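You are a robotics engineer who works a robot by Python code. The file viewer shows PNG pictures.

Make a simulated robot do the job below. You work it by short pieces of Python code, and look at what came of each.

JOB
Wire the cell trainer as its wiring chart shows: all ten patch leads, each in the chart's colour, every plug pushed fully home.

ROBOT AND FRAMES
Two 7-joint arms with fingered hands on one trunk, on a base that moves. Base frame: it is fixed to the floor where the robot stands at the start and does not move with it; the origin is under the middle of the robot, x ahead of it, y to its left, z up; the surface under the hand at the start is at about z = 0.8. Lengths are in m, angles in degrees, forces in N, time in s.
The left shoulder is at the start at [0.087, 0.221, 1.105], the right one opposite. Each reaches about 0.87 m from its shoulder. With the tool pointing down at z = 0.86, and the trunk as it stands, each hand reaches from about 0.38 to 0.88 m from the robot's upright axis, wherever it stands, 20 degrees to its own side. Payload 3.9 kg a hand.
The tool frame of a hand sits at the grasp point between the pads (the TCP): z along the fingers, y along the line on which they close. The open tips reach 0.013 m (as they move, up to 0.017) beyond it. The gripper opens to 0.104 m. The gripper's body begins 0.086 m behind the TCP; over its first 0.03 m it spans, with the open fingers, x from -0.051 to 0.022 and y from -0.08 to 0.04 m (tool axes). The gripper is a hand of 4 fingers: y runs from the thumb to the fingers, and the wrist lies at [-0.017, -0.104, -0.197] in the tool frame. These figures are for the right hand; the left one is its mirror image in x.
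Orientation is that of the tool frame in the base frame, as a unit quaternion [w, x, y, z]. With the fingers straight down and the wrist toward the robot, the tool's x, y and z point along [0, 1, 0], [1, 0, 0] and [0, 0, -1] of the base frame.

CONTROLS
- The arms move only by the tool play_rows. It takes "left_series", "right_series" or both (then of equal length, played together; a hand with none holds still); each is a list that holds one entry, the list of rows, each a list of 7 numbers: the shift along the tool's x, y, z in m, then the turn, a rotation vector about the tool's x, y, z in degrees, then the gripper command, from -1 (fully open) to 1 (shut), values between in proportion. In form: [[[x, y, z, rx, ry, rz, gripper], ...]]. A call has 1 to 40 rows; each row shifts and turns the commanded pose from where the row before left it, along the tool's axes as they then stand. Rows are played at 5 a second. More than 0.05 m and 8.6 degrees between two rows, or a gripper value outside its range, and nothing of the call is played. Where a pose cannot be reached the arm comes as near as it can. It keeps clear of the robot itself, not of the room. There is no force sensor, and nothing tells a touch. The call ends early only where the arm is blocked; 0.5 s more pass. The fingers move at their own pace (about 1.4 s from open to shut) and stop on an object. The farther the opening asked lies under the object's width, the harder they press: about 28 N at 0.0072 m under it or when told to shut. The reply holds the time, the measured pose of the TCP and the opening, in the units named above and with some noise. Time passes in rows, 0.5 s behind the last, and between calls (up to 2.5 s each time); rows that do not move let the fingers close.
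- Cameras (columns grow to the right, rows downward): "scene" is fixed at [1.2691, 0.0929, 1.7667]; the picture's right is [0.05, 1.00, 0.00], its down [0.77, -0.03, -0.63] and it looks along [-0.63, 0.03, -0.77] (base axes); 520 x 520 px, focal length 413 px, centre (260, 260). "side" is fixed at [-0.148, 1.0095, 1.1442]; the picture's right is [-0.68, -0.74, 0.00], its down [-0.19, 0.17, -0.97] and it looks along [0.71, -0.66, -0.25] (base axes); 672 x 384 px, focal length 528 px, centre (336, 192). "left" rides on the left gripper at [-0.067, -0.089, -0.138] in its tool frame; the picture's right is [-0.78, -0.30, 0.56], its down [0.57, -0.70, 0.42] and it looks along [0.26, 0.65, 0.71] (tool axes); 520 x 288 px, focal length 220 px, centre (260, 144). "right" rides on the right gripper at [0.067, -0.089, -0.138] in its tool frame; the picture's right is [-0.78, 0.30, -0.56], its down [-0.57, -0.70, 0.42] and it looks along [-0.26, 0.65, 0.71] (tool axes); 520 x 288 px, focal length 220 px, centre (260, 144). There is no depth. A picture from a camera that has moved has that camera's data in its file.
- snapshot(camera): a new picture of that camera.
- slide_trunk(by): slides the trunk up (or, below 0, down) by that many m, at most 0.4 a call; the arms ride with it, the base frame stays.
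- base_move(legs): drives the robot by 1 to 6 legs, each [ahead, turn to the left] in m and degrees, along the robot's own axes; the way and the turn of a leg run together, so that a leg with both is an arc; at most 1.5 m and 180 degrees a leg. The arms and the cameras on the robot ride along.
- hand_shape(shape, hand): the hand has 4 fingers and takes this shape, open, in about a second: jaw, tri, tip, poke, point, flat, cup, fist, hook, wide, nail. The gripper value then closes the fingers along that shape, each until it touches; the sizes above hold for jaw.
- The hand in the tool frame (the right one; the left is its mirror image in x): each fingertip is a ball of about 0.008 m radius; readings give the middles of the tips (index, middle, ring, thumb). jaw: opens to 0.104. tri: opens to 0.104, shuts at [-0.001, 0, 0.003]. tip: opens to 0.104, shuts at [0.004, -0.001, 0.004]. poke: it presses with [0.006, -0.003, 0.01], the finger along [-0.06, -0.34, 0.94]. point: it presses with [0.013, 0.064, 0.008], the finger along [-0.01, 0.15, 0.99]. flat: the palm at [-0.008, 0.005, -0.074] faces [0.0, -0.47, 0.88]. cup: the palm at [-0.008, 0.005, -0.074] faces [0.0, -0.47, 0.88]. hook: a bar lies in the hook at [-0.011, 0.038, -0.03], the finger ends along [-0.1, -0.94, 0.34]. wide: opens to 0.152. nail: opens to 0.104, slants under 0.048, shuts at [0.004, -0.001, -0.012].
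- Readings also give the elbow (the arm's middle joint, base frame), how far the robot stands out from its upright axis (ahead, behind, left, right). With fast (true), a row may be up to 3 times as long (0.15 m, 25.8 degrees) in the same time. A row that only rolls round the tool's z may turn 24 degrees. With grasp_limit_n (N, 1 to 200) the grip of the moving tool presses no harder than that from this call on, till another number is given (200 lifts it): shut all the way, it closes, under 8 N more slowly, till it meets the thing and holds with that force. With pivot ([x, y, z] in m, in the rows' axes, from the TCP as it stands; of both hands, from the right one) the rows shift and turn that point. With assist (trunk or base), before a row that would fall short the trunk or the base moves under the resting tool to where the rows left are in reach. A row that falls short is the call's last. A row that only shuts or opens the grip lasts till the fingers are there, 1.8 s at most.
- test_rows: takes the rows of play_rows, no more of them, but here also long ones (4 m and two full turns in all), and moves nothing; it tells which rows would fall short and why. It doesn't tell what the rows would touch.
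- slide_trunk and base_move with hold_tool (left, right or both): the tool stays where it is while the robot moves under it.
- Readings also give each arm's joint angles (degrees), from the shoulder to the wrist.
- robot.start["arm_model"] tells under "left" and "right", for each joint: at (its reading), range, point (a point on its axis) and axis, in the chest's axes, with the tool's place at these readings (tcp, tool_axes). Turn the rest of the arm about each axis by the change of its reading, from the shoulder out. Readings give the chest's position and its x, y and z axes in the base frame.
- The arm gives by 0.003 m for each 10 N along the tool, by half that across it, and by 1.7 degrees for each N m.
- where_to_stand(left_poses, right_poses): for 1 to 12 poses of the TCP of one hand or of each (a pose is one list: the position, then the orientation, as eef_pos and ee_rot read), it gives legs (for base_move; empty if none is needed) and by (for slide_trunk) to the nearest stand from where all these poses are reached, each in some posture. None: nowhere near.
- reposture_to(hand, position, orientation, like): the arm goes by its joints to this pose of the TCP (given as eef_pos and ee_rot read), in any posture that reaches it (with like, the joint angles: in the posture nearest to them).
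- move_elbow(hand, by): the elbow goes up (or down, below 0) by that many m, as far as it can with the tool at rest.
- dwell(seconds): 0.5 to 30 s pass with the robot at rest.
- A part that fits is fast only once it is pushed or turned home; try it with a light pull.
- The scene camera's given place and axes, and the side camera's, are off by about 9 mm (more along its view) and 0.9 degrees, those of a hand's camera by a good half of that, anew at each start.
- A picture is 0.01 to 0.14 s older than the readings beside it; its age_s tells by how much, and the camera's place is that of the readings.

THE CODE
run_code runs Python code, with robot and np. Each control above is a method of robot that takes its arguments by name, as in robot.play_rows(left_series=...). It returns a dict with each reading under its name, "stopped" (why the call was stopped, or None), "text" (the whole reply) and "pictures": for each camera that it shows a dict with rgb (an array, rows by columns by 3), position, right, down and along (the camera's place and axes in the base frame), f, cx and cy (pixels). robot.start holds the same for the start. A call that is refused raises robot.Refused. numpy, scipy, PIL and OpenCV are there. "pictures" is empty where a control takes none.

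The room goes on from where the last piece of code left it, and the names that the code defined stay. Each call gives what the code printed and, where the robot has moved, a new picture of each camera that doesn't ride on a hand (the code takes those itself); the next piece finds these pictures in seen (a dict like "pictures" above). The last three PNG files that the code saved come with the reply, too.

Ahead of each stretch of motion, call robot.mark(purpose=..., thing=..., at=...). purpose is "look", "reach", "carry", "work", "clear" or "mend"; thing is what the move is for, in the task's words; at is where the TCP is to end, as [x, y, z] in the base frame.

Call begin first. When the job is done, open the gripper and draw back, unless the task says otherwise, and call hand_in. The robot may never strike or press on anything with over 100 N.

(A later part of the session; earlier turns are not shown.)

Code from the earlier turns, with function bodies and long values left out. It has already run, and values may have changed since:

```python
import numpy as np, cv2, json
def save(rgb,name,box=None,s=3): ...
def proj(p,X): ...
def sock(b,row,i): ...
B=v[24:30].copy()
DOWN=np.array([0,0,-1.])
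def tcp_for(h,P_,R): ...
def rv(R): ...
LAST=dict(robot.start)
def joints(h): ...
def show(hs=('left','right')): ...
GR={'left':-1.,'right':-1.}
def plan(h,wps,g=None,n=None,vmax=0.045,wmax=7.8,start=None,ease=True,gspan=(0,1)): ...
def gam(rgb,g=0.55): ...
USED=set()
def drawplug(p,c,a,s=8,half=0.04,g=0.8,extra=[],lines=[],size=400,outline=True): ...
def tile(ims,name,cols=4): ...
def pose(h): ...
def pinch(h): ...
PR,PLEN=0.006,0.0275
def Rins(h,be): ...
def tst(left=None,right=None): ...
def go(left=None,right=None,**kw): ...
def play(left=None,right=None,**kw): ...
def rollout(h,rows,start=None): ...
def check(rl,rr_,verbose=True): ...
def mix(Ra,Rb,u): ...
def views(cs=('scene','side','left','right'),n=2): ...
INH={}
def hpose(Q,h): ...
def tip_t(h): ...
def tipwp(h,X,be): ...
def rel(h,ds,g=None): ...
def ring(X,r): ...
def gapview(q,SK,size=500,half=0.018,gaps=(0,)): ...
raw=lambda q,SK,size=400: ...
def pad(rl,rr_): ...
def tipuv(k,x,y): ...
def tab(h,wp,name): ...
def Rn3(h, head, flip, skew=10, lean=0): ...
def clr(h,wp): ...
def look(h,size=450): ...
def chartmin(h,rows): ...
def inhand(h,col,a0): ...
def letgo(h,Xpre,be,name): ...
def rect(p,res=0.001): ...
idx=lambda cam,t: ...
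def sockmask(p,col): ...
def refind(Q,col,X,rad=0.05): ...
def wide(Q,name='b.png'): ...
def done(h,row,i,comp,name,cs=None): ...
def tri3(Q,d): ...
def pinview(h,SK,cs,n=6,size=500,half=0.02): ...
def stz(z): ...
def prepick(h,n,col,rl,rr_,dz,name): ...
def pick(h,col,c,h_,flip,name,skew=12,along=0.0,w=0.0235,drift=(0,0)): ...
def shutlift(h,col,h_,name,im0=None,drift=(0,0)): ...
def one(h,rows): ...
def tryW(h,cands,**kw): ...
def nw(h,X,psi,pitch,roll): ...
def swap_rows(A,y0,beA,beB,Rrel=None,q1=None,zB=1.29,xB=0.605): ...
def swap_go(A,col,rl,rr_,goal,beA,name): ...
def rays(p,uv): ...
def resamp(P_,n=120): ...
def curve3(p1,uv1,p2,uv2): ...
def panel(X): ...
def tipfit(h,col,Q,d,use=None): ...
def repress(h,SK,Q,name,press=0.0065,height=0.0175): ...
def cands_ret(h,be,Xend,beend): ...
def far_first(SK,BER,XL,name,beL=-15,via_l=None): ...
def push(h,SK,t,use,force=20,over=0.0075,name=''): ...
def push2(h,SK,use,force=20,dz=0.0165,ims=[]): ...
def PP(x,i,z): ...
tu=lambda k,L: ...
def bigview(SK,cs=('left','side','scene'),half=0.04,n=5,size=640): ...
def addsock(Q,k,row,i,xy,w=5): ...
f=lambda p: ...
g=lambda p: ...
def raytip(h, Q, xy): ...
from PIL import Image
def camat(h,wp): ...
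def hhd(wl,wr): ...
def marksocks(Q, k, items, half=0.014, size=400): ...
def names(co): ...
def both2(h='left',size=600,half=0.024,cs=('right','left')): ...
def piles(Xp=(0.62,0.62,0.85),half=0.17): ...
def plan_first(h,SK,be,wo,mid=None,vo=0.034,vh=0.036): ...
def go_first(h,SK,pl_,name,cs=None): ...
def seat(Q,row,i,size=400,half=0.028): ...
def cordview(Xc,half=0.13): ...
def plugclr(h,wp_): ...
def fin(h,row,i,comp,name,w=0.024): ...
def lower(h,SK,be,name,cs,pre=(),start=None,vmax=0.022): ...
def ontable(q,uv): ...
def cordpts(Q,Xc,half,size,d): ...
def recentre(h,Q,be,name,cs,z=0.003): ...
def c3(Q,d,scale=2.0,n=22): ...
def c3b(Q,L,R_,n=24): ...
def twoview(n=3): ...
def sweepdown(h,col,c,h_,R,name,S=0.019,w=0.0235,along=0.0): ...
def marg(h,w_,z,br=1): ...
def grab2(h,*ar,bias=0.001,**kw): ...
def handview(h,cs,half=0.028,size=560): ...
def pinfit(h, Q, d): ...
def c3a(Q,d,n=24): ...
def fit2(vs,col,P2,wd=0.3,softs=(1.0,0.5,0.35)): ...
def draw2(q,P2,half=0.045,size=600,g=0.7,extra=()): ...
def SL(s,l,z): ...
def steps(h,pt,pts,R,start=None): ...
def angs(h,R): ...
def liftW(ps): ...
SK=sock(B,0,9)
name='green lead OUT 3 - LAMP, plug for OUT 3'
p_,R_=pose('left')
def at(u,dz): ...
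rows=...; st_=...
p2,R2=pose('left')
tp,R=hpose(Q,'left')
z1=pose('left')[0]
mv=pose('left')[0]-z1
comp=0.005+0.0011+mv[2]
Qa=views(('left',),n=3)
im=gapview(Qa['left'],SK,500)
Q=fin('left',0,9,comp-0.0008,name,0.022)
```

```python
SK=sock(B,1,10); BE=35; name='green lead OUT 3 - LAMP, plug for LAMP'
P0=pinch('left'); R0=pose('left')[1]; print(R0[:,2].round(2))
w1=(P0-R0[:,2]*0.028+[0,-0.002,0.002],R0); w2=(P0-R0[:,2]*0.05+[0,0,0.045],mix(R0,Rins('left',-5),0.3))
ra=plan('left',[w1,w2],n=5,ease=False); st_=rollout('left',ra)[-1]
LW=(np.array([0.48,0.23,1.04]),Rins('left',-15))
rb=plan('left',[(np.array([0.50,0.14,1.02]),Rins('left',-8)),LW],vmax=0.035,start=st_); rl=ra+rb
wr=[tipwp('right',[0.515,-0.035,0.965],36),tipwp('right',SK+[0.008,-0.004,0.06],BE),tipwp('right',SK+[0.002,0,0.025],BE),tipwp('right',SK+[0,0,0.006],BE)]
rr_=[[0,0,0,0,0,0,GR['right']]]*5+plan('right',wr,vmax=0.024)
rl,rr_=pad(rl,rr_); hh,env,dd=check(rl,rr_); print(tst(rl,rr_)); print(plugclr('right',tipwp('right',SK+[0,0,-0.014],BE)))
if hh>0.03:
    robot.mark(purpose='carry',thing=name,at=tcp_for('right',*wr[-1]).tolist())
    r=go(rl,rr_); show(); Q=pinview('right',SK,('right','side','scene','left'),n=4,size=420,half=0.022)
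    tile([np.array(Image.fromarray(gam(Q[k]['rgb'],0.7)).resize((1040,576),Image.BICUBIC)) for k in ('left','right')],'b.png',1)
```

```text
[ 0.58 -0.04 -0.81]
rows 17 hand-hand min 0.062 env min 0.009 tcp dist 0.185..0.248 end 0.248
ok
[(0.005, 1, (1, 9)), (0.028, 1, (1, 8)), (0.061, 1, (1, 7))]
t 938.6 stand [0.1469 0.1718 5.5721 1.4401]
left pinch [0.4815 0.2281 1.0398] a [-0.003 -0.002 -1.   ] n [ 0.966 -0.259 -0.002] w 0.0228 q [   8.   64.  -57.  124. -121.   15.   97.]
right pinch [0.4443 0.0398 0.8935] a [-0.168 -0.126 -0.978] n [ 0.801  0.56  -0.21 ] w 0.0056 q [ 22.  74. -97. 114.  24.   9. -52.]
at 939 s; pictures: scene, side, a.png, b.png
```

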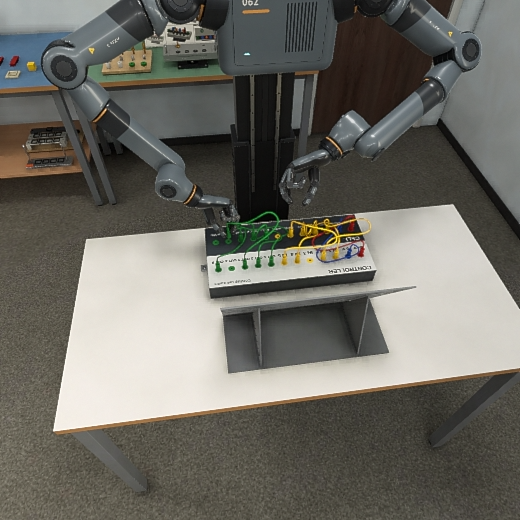

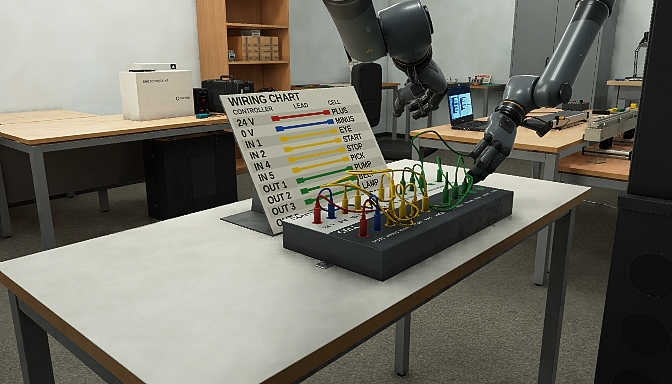

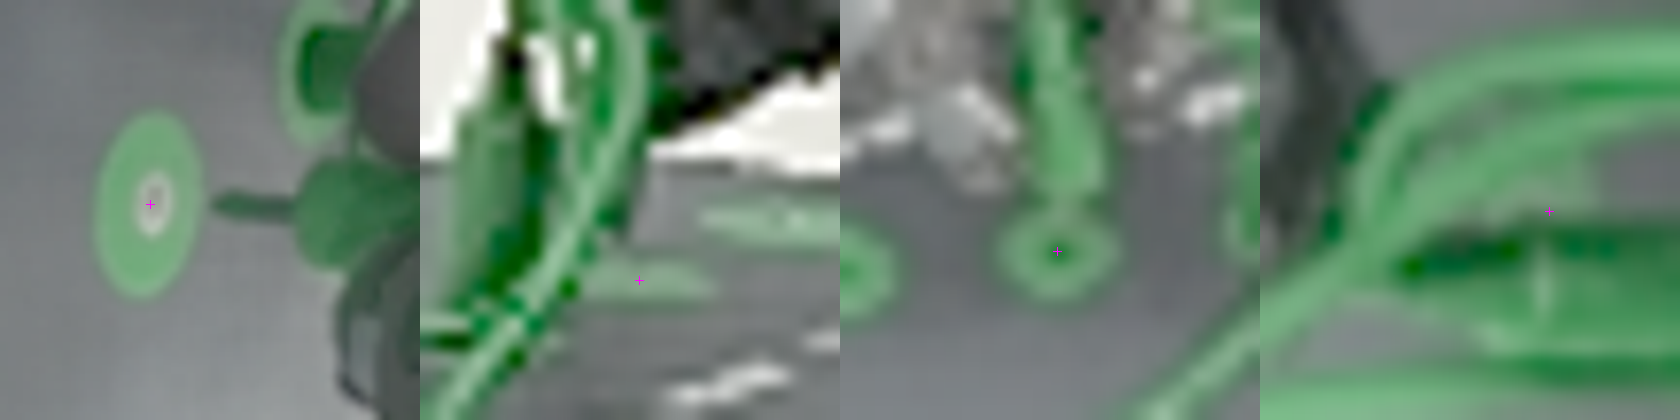

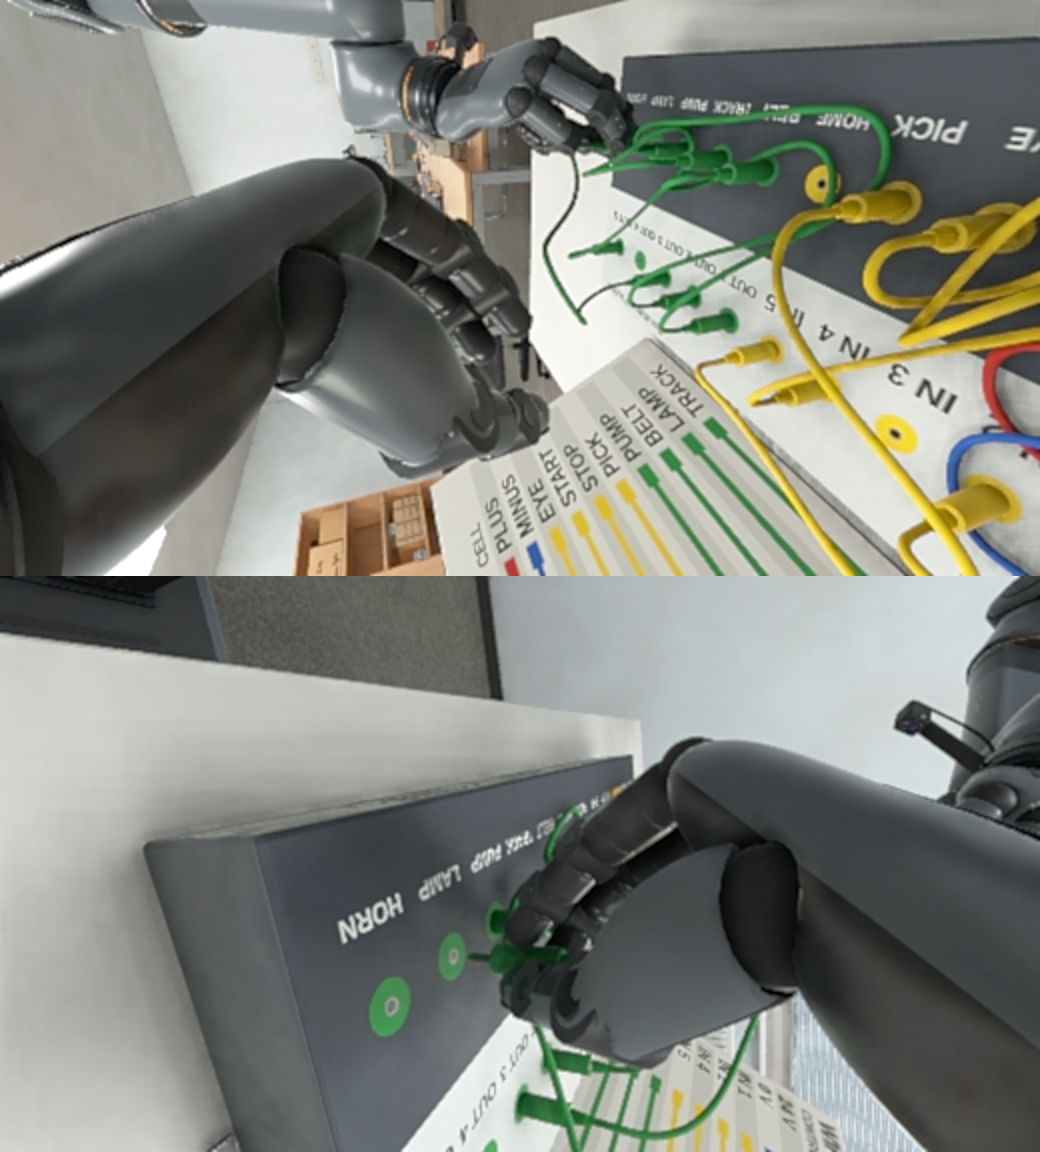

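```python
Q=pinview('right',SK,('right','side','scene'),n=10,size=560,half=0.02)
tp,R=hpose(Q,'right'); c0,a0=INH['right']; print(((tp+R@tip_t('right')-SK)*1000).round(1),(R@a0).round(3),LAST['right_fingertips'])
tile([drawplug(Q[k],tp+R@c0,R@a0,half=0.03,g=0.5,size=560,extra=[SK]) for k in Q],'b.png')
```

```text
[-1.1  0.4  7. ] [-0.001  0.    -1.   ] [[0.0078, 0.0102, 0.0039], [-0.0112, 0.009, 0.0036], [-0.0302, -0.004, -0.0637], [-0.0008, -0.0117, 0.0022]]
at 939 s; pictures: a.png, b.png
```

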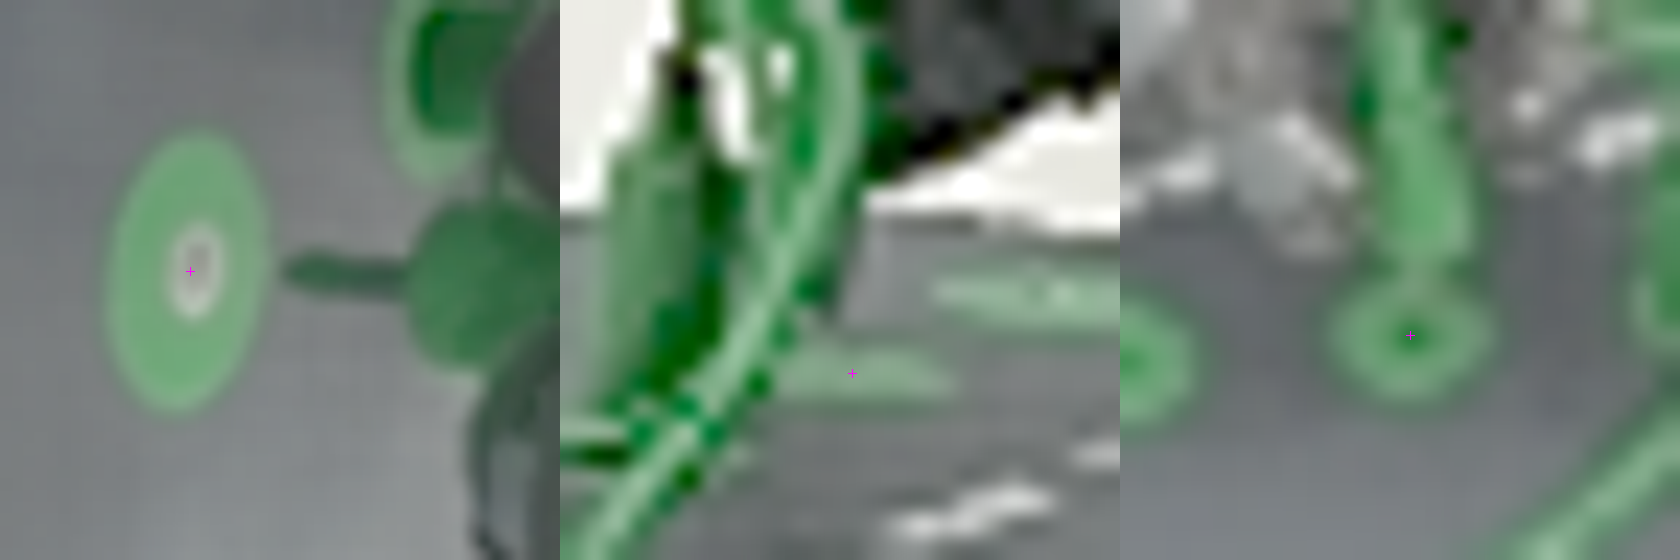

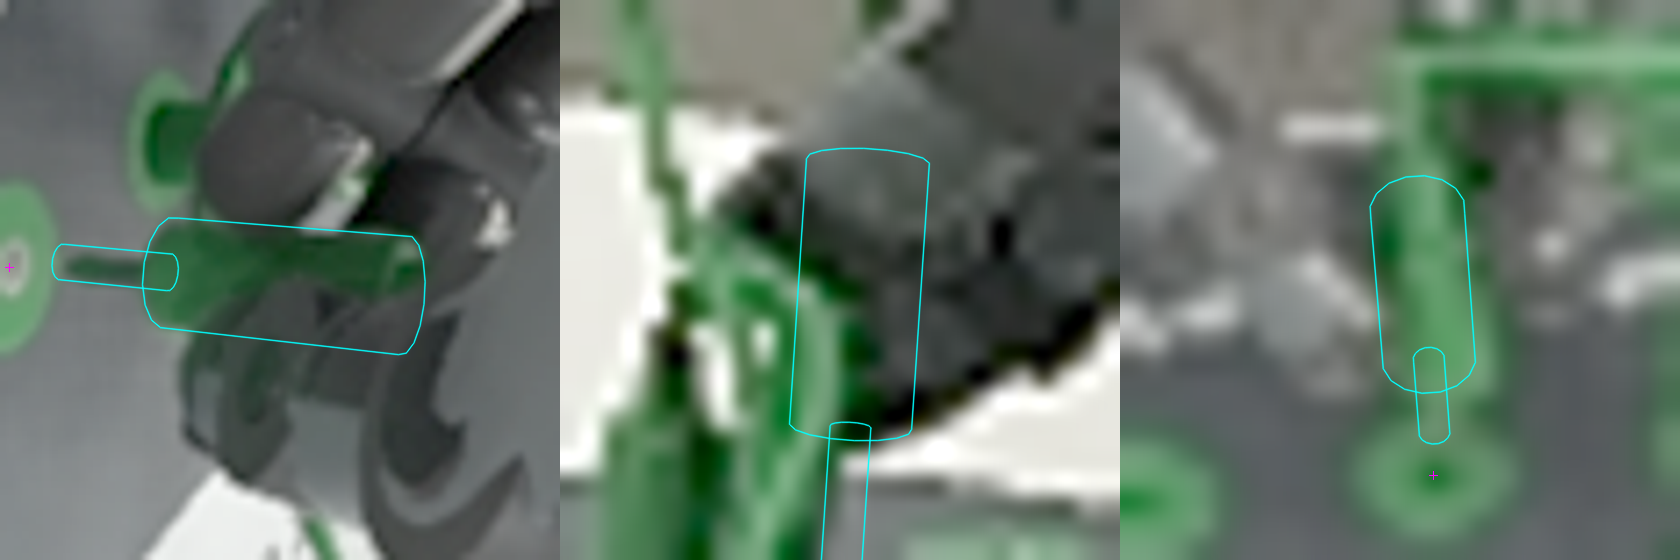

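```python
c,a,t=tipfit('right','g',Q,{'right':(288,270),'side':(817,316)},['right','side','scene'])
print(proj(Q['scene'],t),tipuv('scene',1430,288))
```

```text
right c [-0.8  1.4  7.7] alpha 58.6 ay 1.8 grip above base 17.9 tip [13.7  2.2 31.3] a_w [ 0.049  0.064 -0.997]
tip - socket [1.1 4.2 5.6] by tips alone [1.  4.2 5.5] [0.1  0.08 0.2  0.26]
[229.7388 240.3672] [229.2857 239.3429]
at 939 s; pictures: b.png
```

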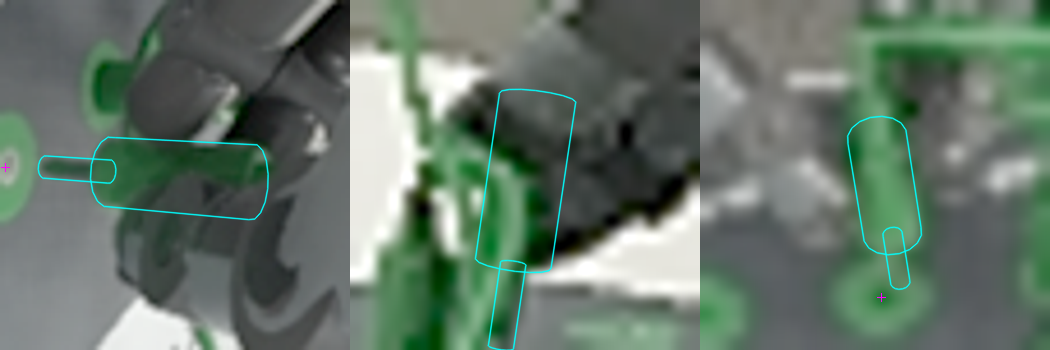

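```python
Q,t=recentre('right',Q,BE,name,('right','side','scene'),z=0.003)
Q=pinview('right',SK,('right','side','scene'),n=10,size=560,half=0.02)
tp,R=hpose(Q,'right'); c0,a0=INH['right']; print(((tp+R@tip_t('right')-SK)*1000).round(1),(R@a0).round(3),LAST['right_fingertips'])
tile([drawplug(Q[k],tp+R@c0,R@a0,half=0.03,g=0.5,size=560,extra=[SK]) for k in Q],'b.png')
```

```text
[-0.2  0.6  2.4]
[-0.2  0.6  2.4] [-0.004  0.002 -1.   ] [[0.0078, 0.0102, 0.0039], [-0.0112, 0.009, 0.0036], [-0.0302, -0.004, -0.0637], [-0.0008, -0.0117, 0.0022]]
at 939 s; pictures: scene, side, a.png, b.png
```

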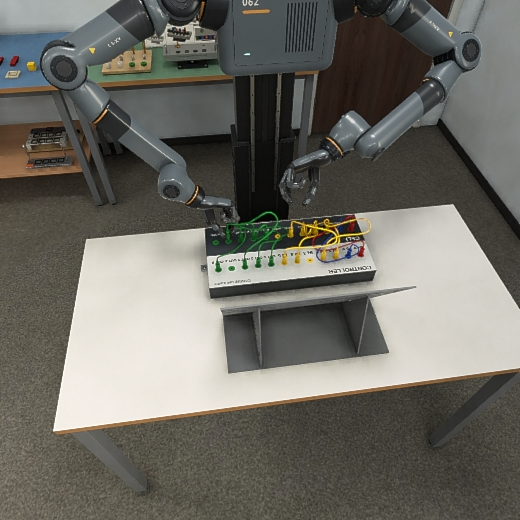

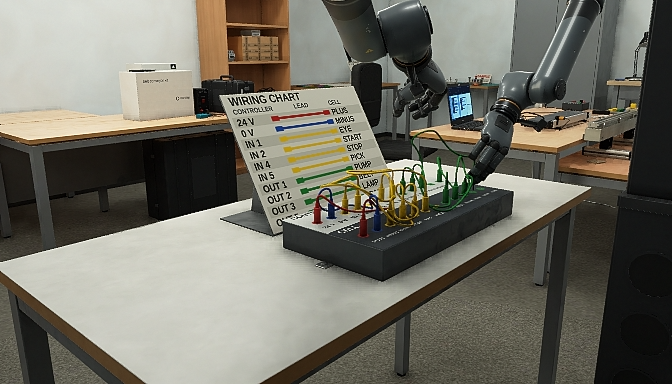

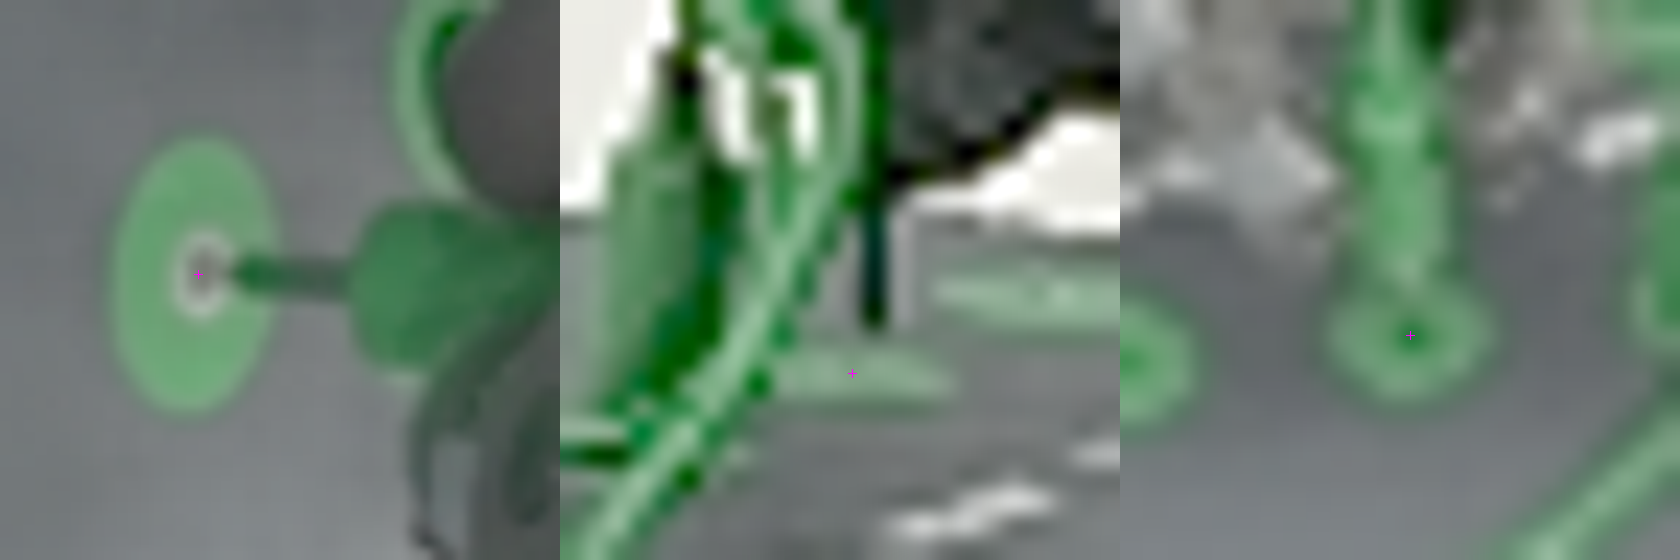

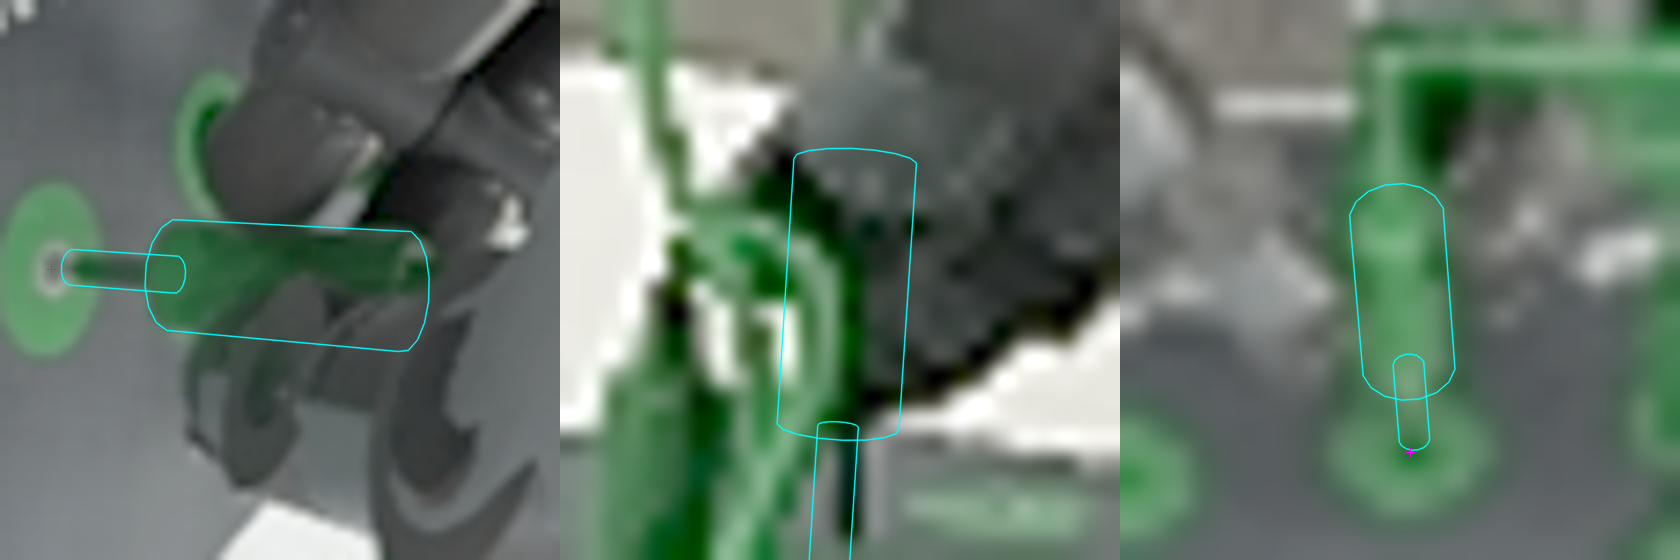

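```python
INH0=dict(INH)
t,a=pinfit('right',Q,{'right':((238,273),(350,282)),'side':((873,330),(876,215))})
print(proj(Q['scene'],t),tipuv('scene',1408,310),proj(Q['scene'],t-a*0.03),tipuv('scene',1393,125))
```

```text
tip - socket [-0.9 -1.4  4.5] a [-0.022 -0.02  -1.   ] lean 1.7 [ 0.1  0.2 -0.   0.2 -0.4 -0.1 -0.2 -0.2]
in hand c [-1.   0.3  5.4] alpha 57.0 ay 1.4
[227.9167 240.1682] [228.3429 240.2857] [227.5878 233.4923] [227.7    232.3571]
at 939 s; pictures: none, as the robot has not moved
```

```python
t=SK+np.array([-0.0007,-0.001,0.0041])
Q,comp=push('right',SK,t,('right','side','scene'),name=name); print(comp)
```

```text
finger shift 0.0
tip by hand pose [ 1.8 -0.2 -2.8]
[[0.0069, 0.0077, 0.004], [-0.0112, 0.009, 0.0036], [-0.0015, -0.011, 0.0022]]
moved [ -2.1   1.  -11.2] of 0.0165
0.005298497816780753
at 943 s; pictures: scene, side, a.png
```

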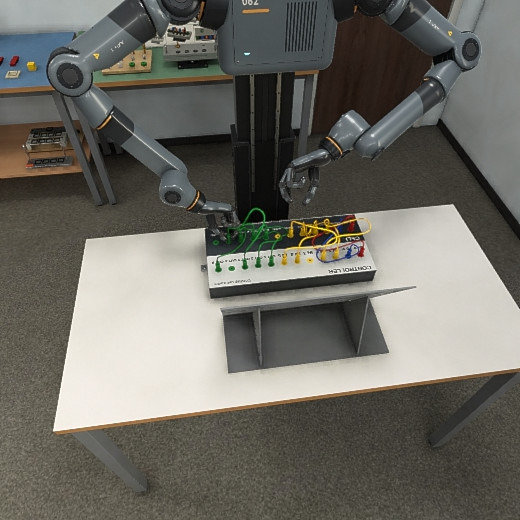

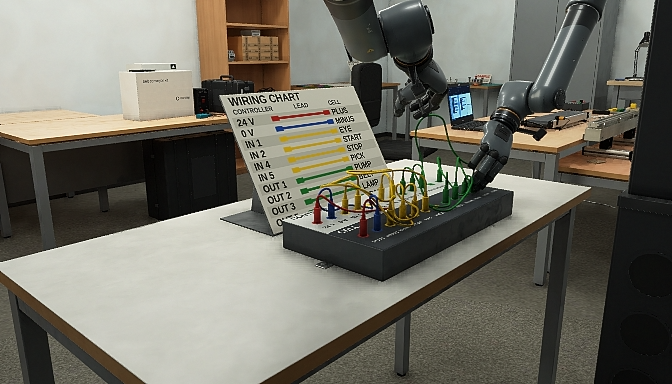

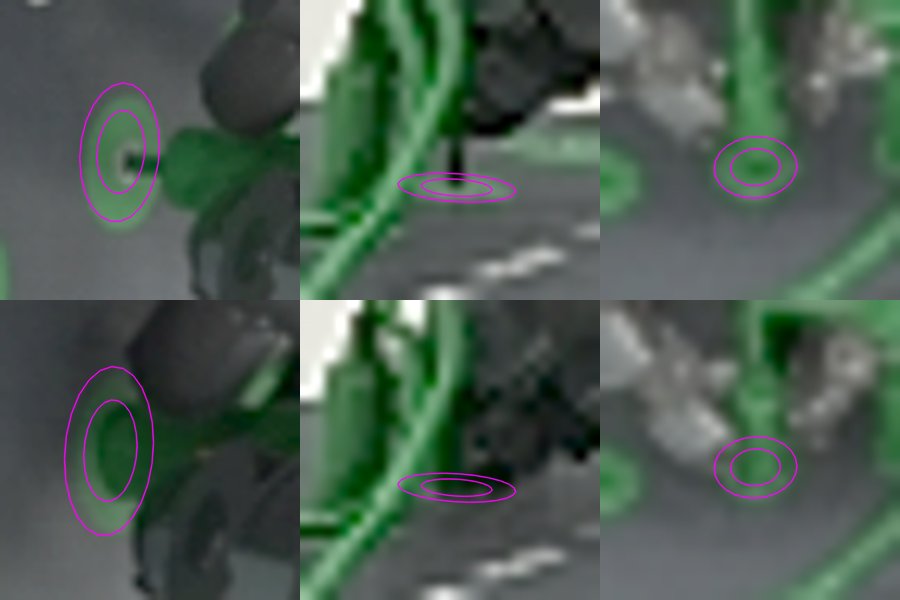

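```python
Qa=views(('right',),n=4); im=[gapview(Qa['right'],SK,500),raw(Qa['right'],SK,500)]
Q=fin('right',1,10,comp-0.0008,name,0.023); tile(im,'b.png')
```

```text
rose [ 1.5 -1.8  0.8] 0.0245
t 944.7 stand [0.1453 0.1704 5.5721 1.4399]
left pinch [0.4814 0.228  1.0399] a [-0.002 -0.002 -1.   ] n [ 0.966 -0.259 -0.002] w 0.0228 q [   8.   64.  -57.  124. -121.   15.   97.]
right pinch [0.4451 0.0382 0.8713] a [-0.22  -0.186 -0.958] n [ 0.784  0.55  -0.287] w 0.0245 q [  28.   70. -103.  110.   24.    7.  -48.]
at 945 s; pictures: scene, side, a.png, b.png
```

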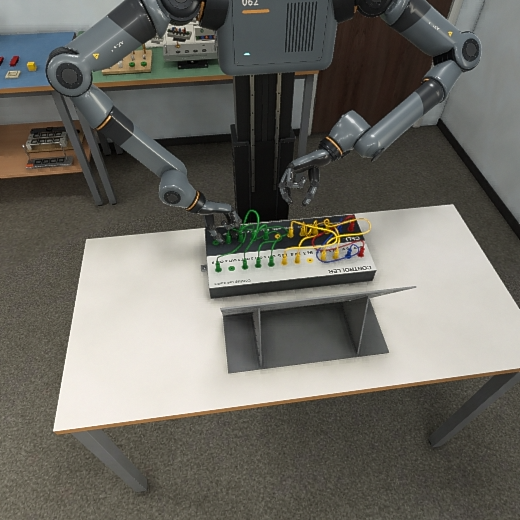

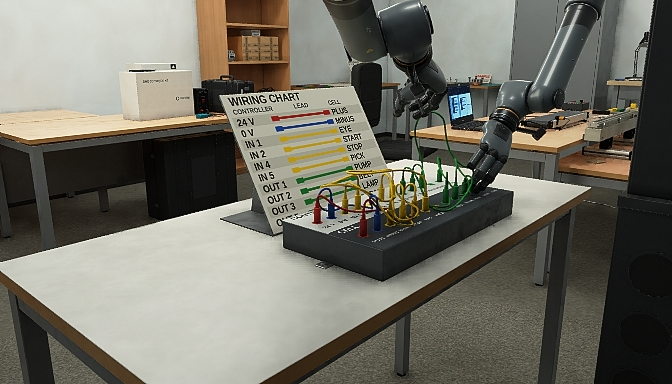

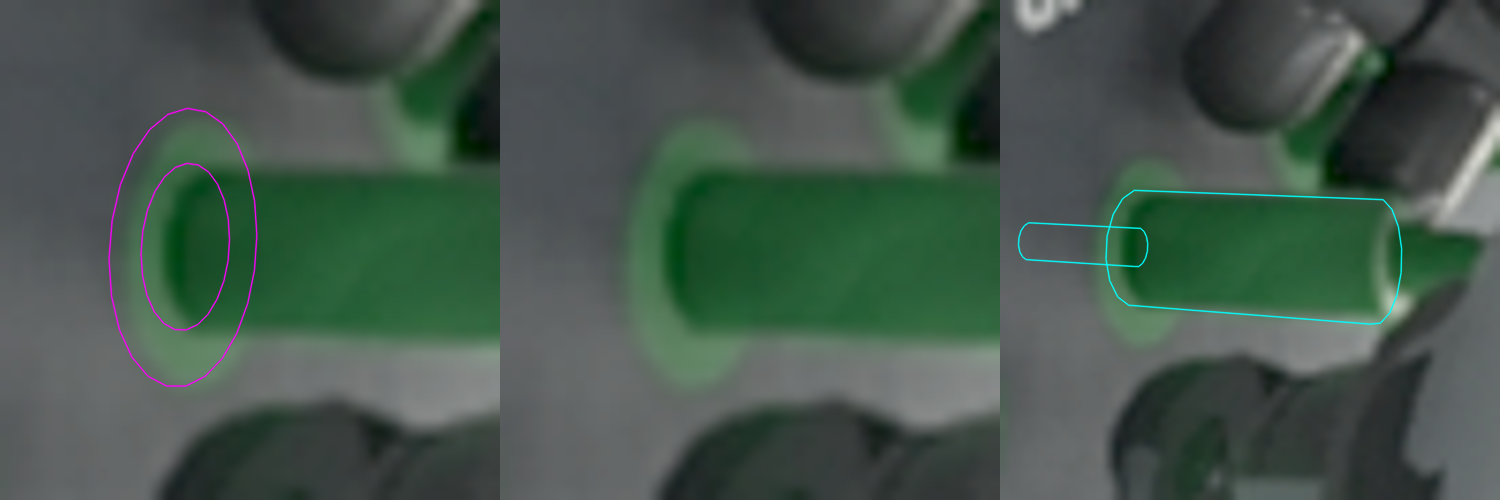

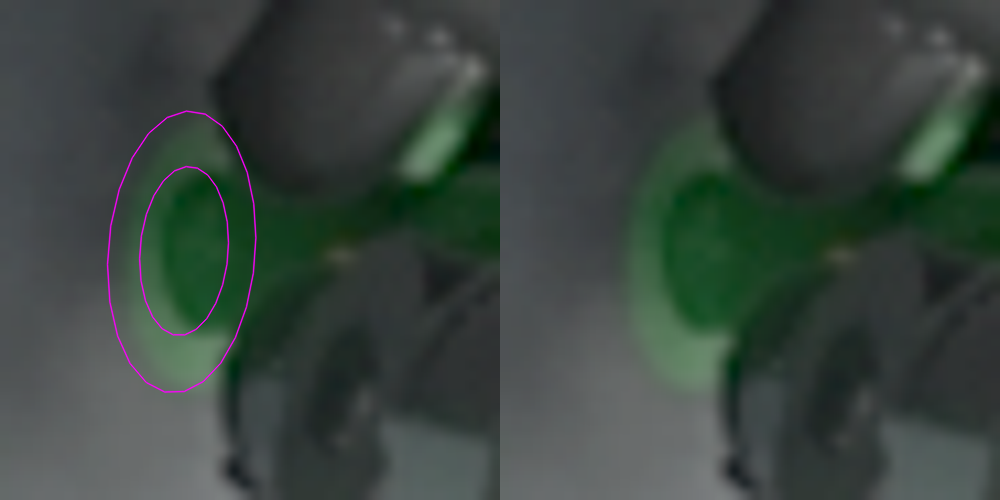

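```python
ALL=sorted(USED); print(len(ALL),ALL)
def feet(q,keys,size=280,half=0.019,cols=6,fn='a.png',g=0.55):
    ims=[]
    for r_,i in keys:
        S_=sock(B,r_,i); uv=proj(q,S_); H,Wd=q['rgb'].shape[:2]
        if not (8<uv[0]<Wd-8 and 8<uv[1]<H-8): continue
        im=drawplug(q,S_+[0,0,0.006],DOWN,half=half,g=g,size=size,outline=False,lines=[ring(S_,0.01),ring(S_,PR)])
        im=np.ascontiguousarray(im); cv2.putText(im,('C' if r_==0 else 'c')+str(i)+' %.2f'%np.linalg.norm(q['position']-S_),(5,20),0,0.6,(255,255,255),2); ims.append(im)
    while len(ims)%cols: ims.append(np.zeros_like(ims[0]))
    tile(ims,fn,cols)
import cv2
Q=views(('left','side','right'),n=12)
feet(Q['left'],ALL,size=330,cols=5)
```

```text
20 [(0, 0), (0, 1), (0, 2), (0, 3), (0, 5), (0, 6), (0, 7), (0, 8), (0, 9), (0, 11), (1, 0), (1, 1), (1, 2), (1, 3), (1, 4), (1, 5), (1, 7), (1, 8), (1, 9), (1, 10)]
at 945 s; pictures: a.png
```

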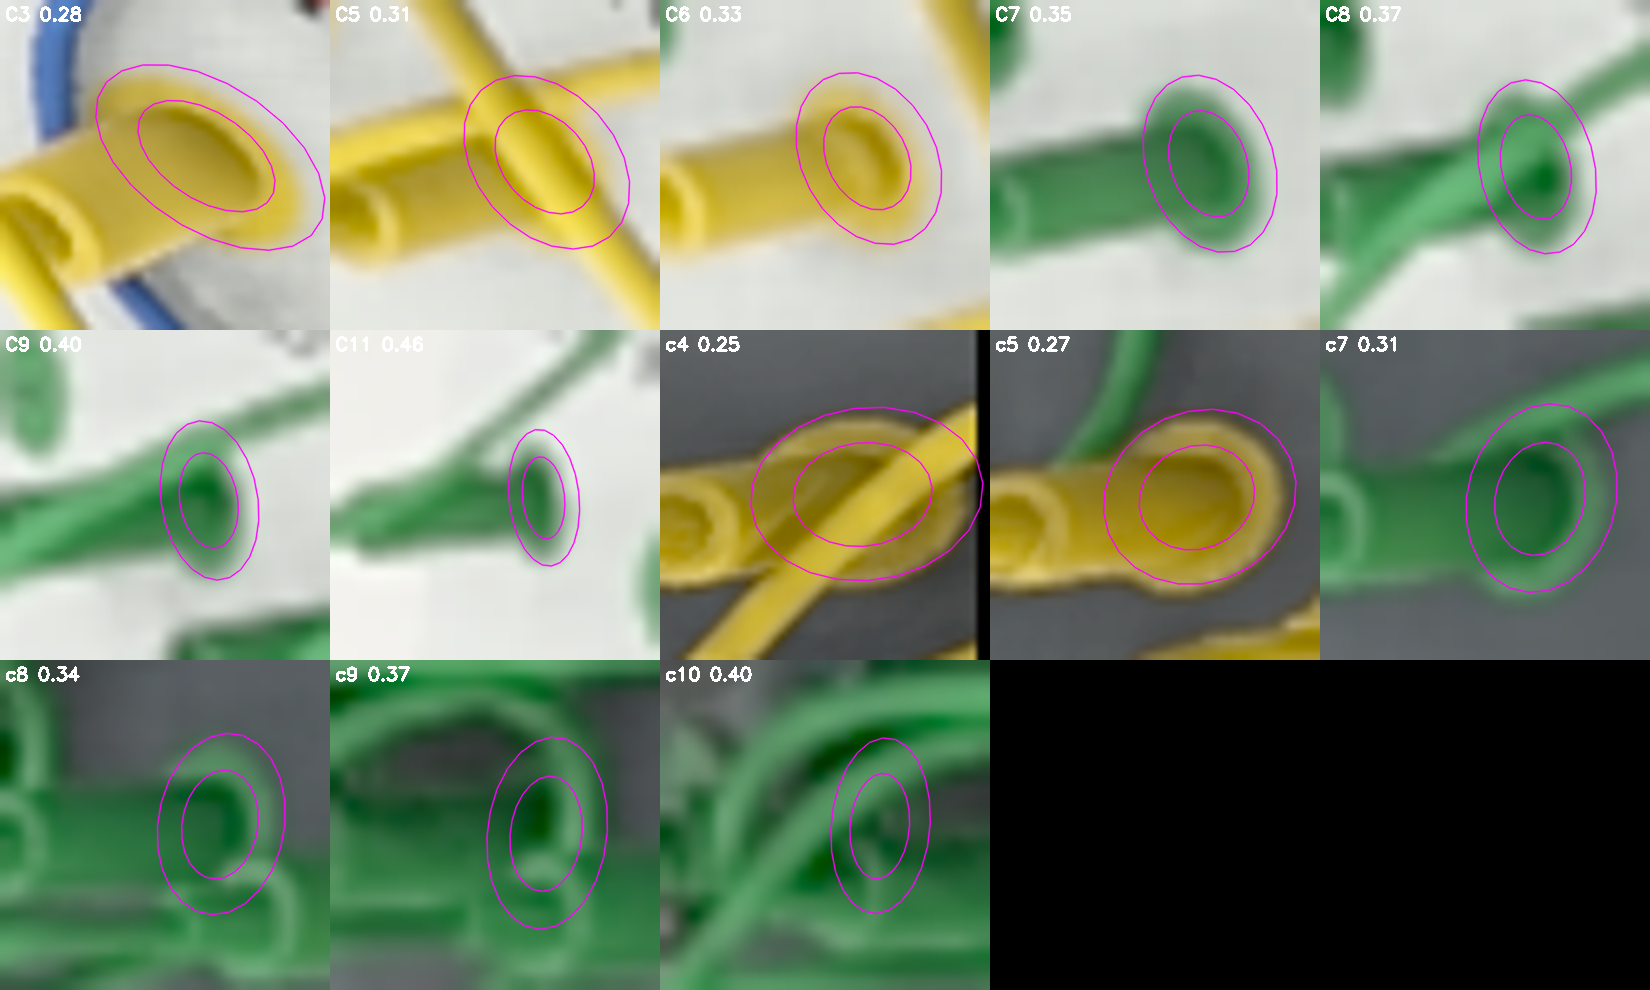

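```python
def shoulders(q,keys,size=330,half=0.026,cols=5,fn='a.png',g=0.7):
    ims=[]
    for r_,i in keys:
        S_=sock(B,r_,i); uv=proj(q,S_); H,Wd=q['rgb'].shape[:2]
        if not (8<uv[0]<Wd-8 and 8<uv[1]<H-8): continue
        im=drawplug(q,S_+[0,0,0.016],DOWN,half=half,g=g,size=size,outline=False,lines=[ring(S_,PR),ring(S_+[0,0,PLEN],PR)])
        im=np.ascontiguousarray(im); cv2.putText(im,('C' if r_==0 else 'c')+str(i),(5,20),0,0.7,(255,0,255),2); ims.append(im)
    while len(ims)%cols: ims.append(np.zeros_like(ims[0]))
    tile(ims,fn,cols)
shoulders(Q['side'],ALL)
```

```text
at 945 s; pictures: a.png
```

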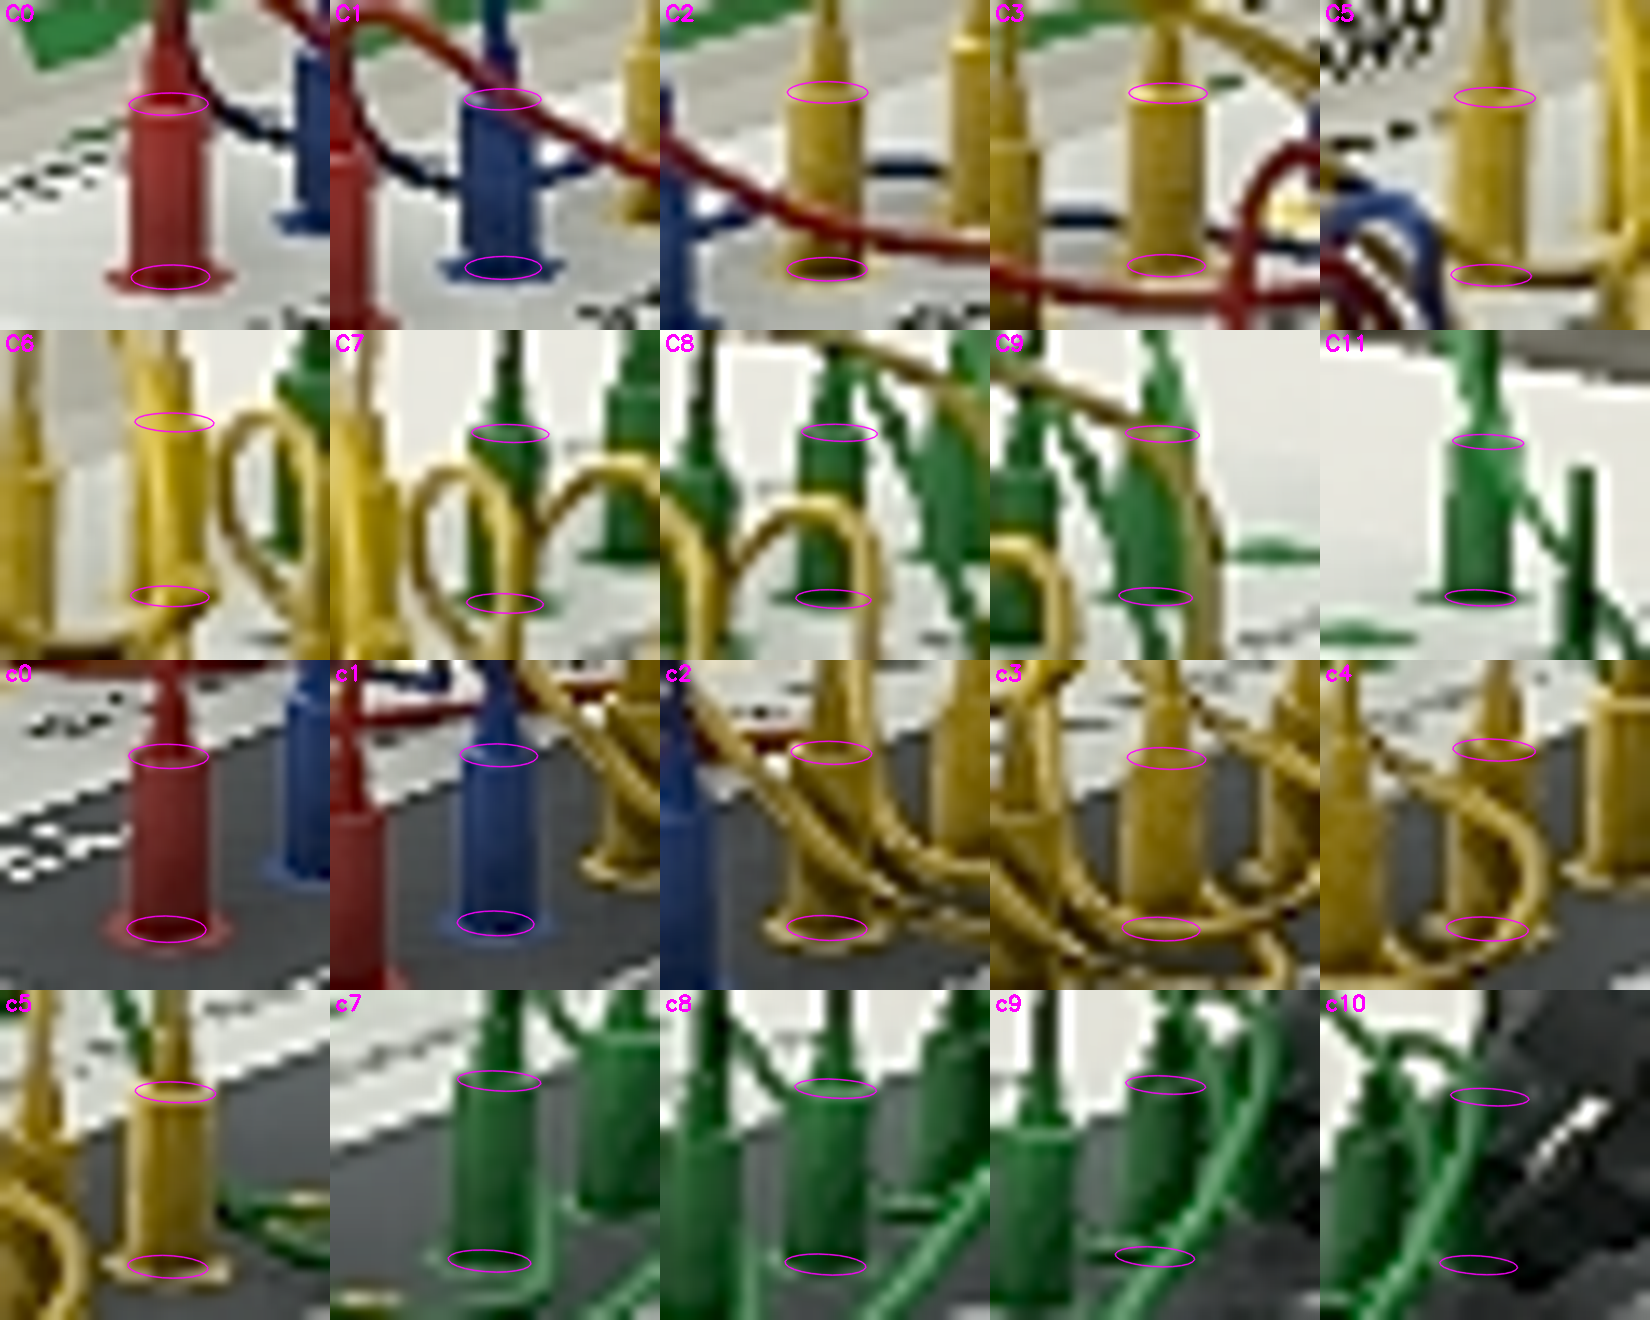

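```python
P0=pinch('right'); R0=pose('right')[1]; print(R0[:,2].round(2))
w1=(P0-R0[:,2]*0.028+[0,-0.001,0.001],R0); w2=(P0-R0[:,2]*0.055+[-0.008,-0.012,0.03],mix(R0,Rins('right',30),0.4))
ra=plan('right',[w1,w2],n=5,ease=False); st_=rollout('right',ra)[-1]
RE=(np.array([0.44,-0.12,1.08]),Rins('right',25))
rb=plan('right',[(np.array([0.42,-0.05,1.01]),Rins('right',28)),RE],vmax=0.03,start=st_,g=-1,gspan=(0.1,0.9)); rr_=ra+rb
LE=(np.array([0.46,0.40,1.08]),Rins('left',-25))
rl=plan('left',[LE],n=len(rr_),g=-1,gspan=(0.3,0.9))
hh,env,dd=check(rl,rr_); s_=tst(rl,rr_); print(s_)
if s_=='ok':
    robot.mark(purpose='clear',thing='hands off the wired trainer',at=tcp_for('right',*RE).tolist())
    r=go(rl,rr_); show()
    Q=views(n=10)
    tile([np.array(Image.fromarray(gam(Q[k]['rgb'],0.7)).resize((1300,720),Image.BICUBIC)) for k in ('left','right')],'b.png',1)
    shoulders(Q['side'],ALL)
```

```text
[ 0.44  0.28 -0.85]
rows 13 hand-hand min 0.135 env min 0.013 tcp dist 0.263..0.526 end 0.526
ok
t 948.2 stand [0.1453 0.1706 5.5778 1.4396]
left pinch [0.4602 0.3991 1.0815] a [ 0.003  0.004 -1.   ] n [ 0.906 -0.423  0.001] w 0.1032 q [  99.   94. -148.  127. -162.  -28.  153.]
right pinch [ 0.4399 -0.1202  1.079 ] a [ 0.    -0.002 -1.   ] n [ 0.903  0.429 -0.001] w 0.0949 q [ -7. 121. -75. 134.  32.  43. -63.]
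at 948 s; pictures: scene, side, b.png, a.png
```

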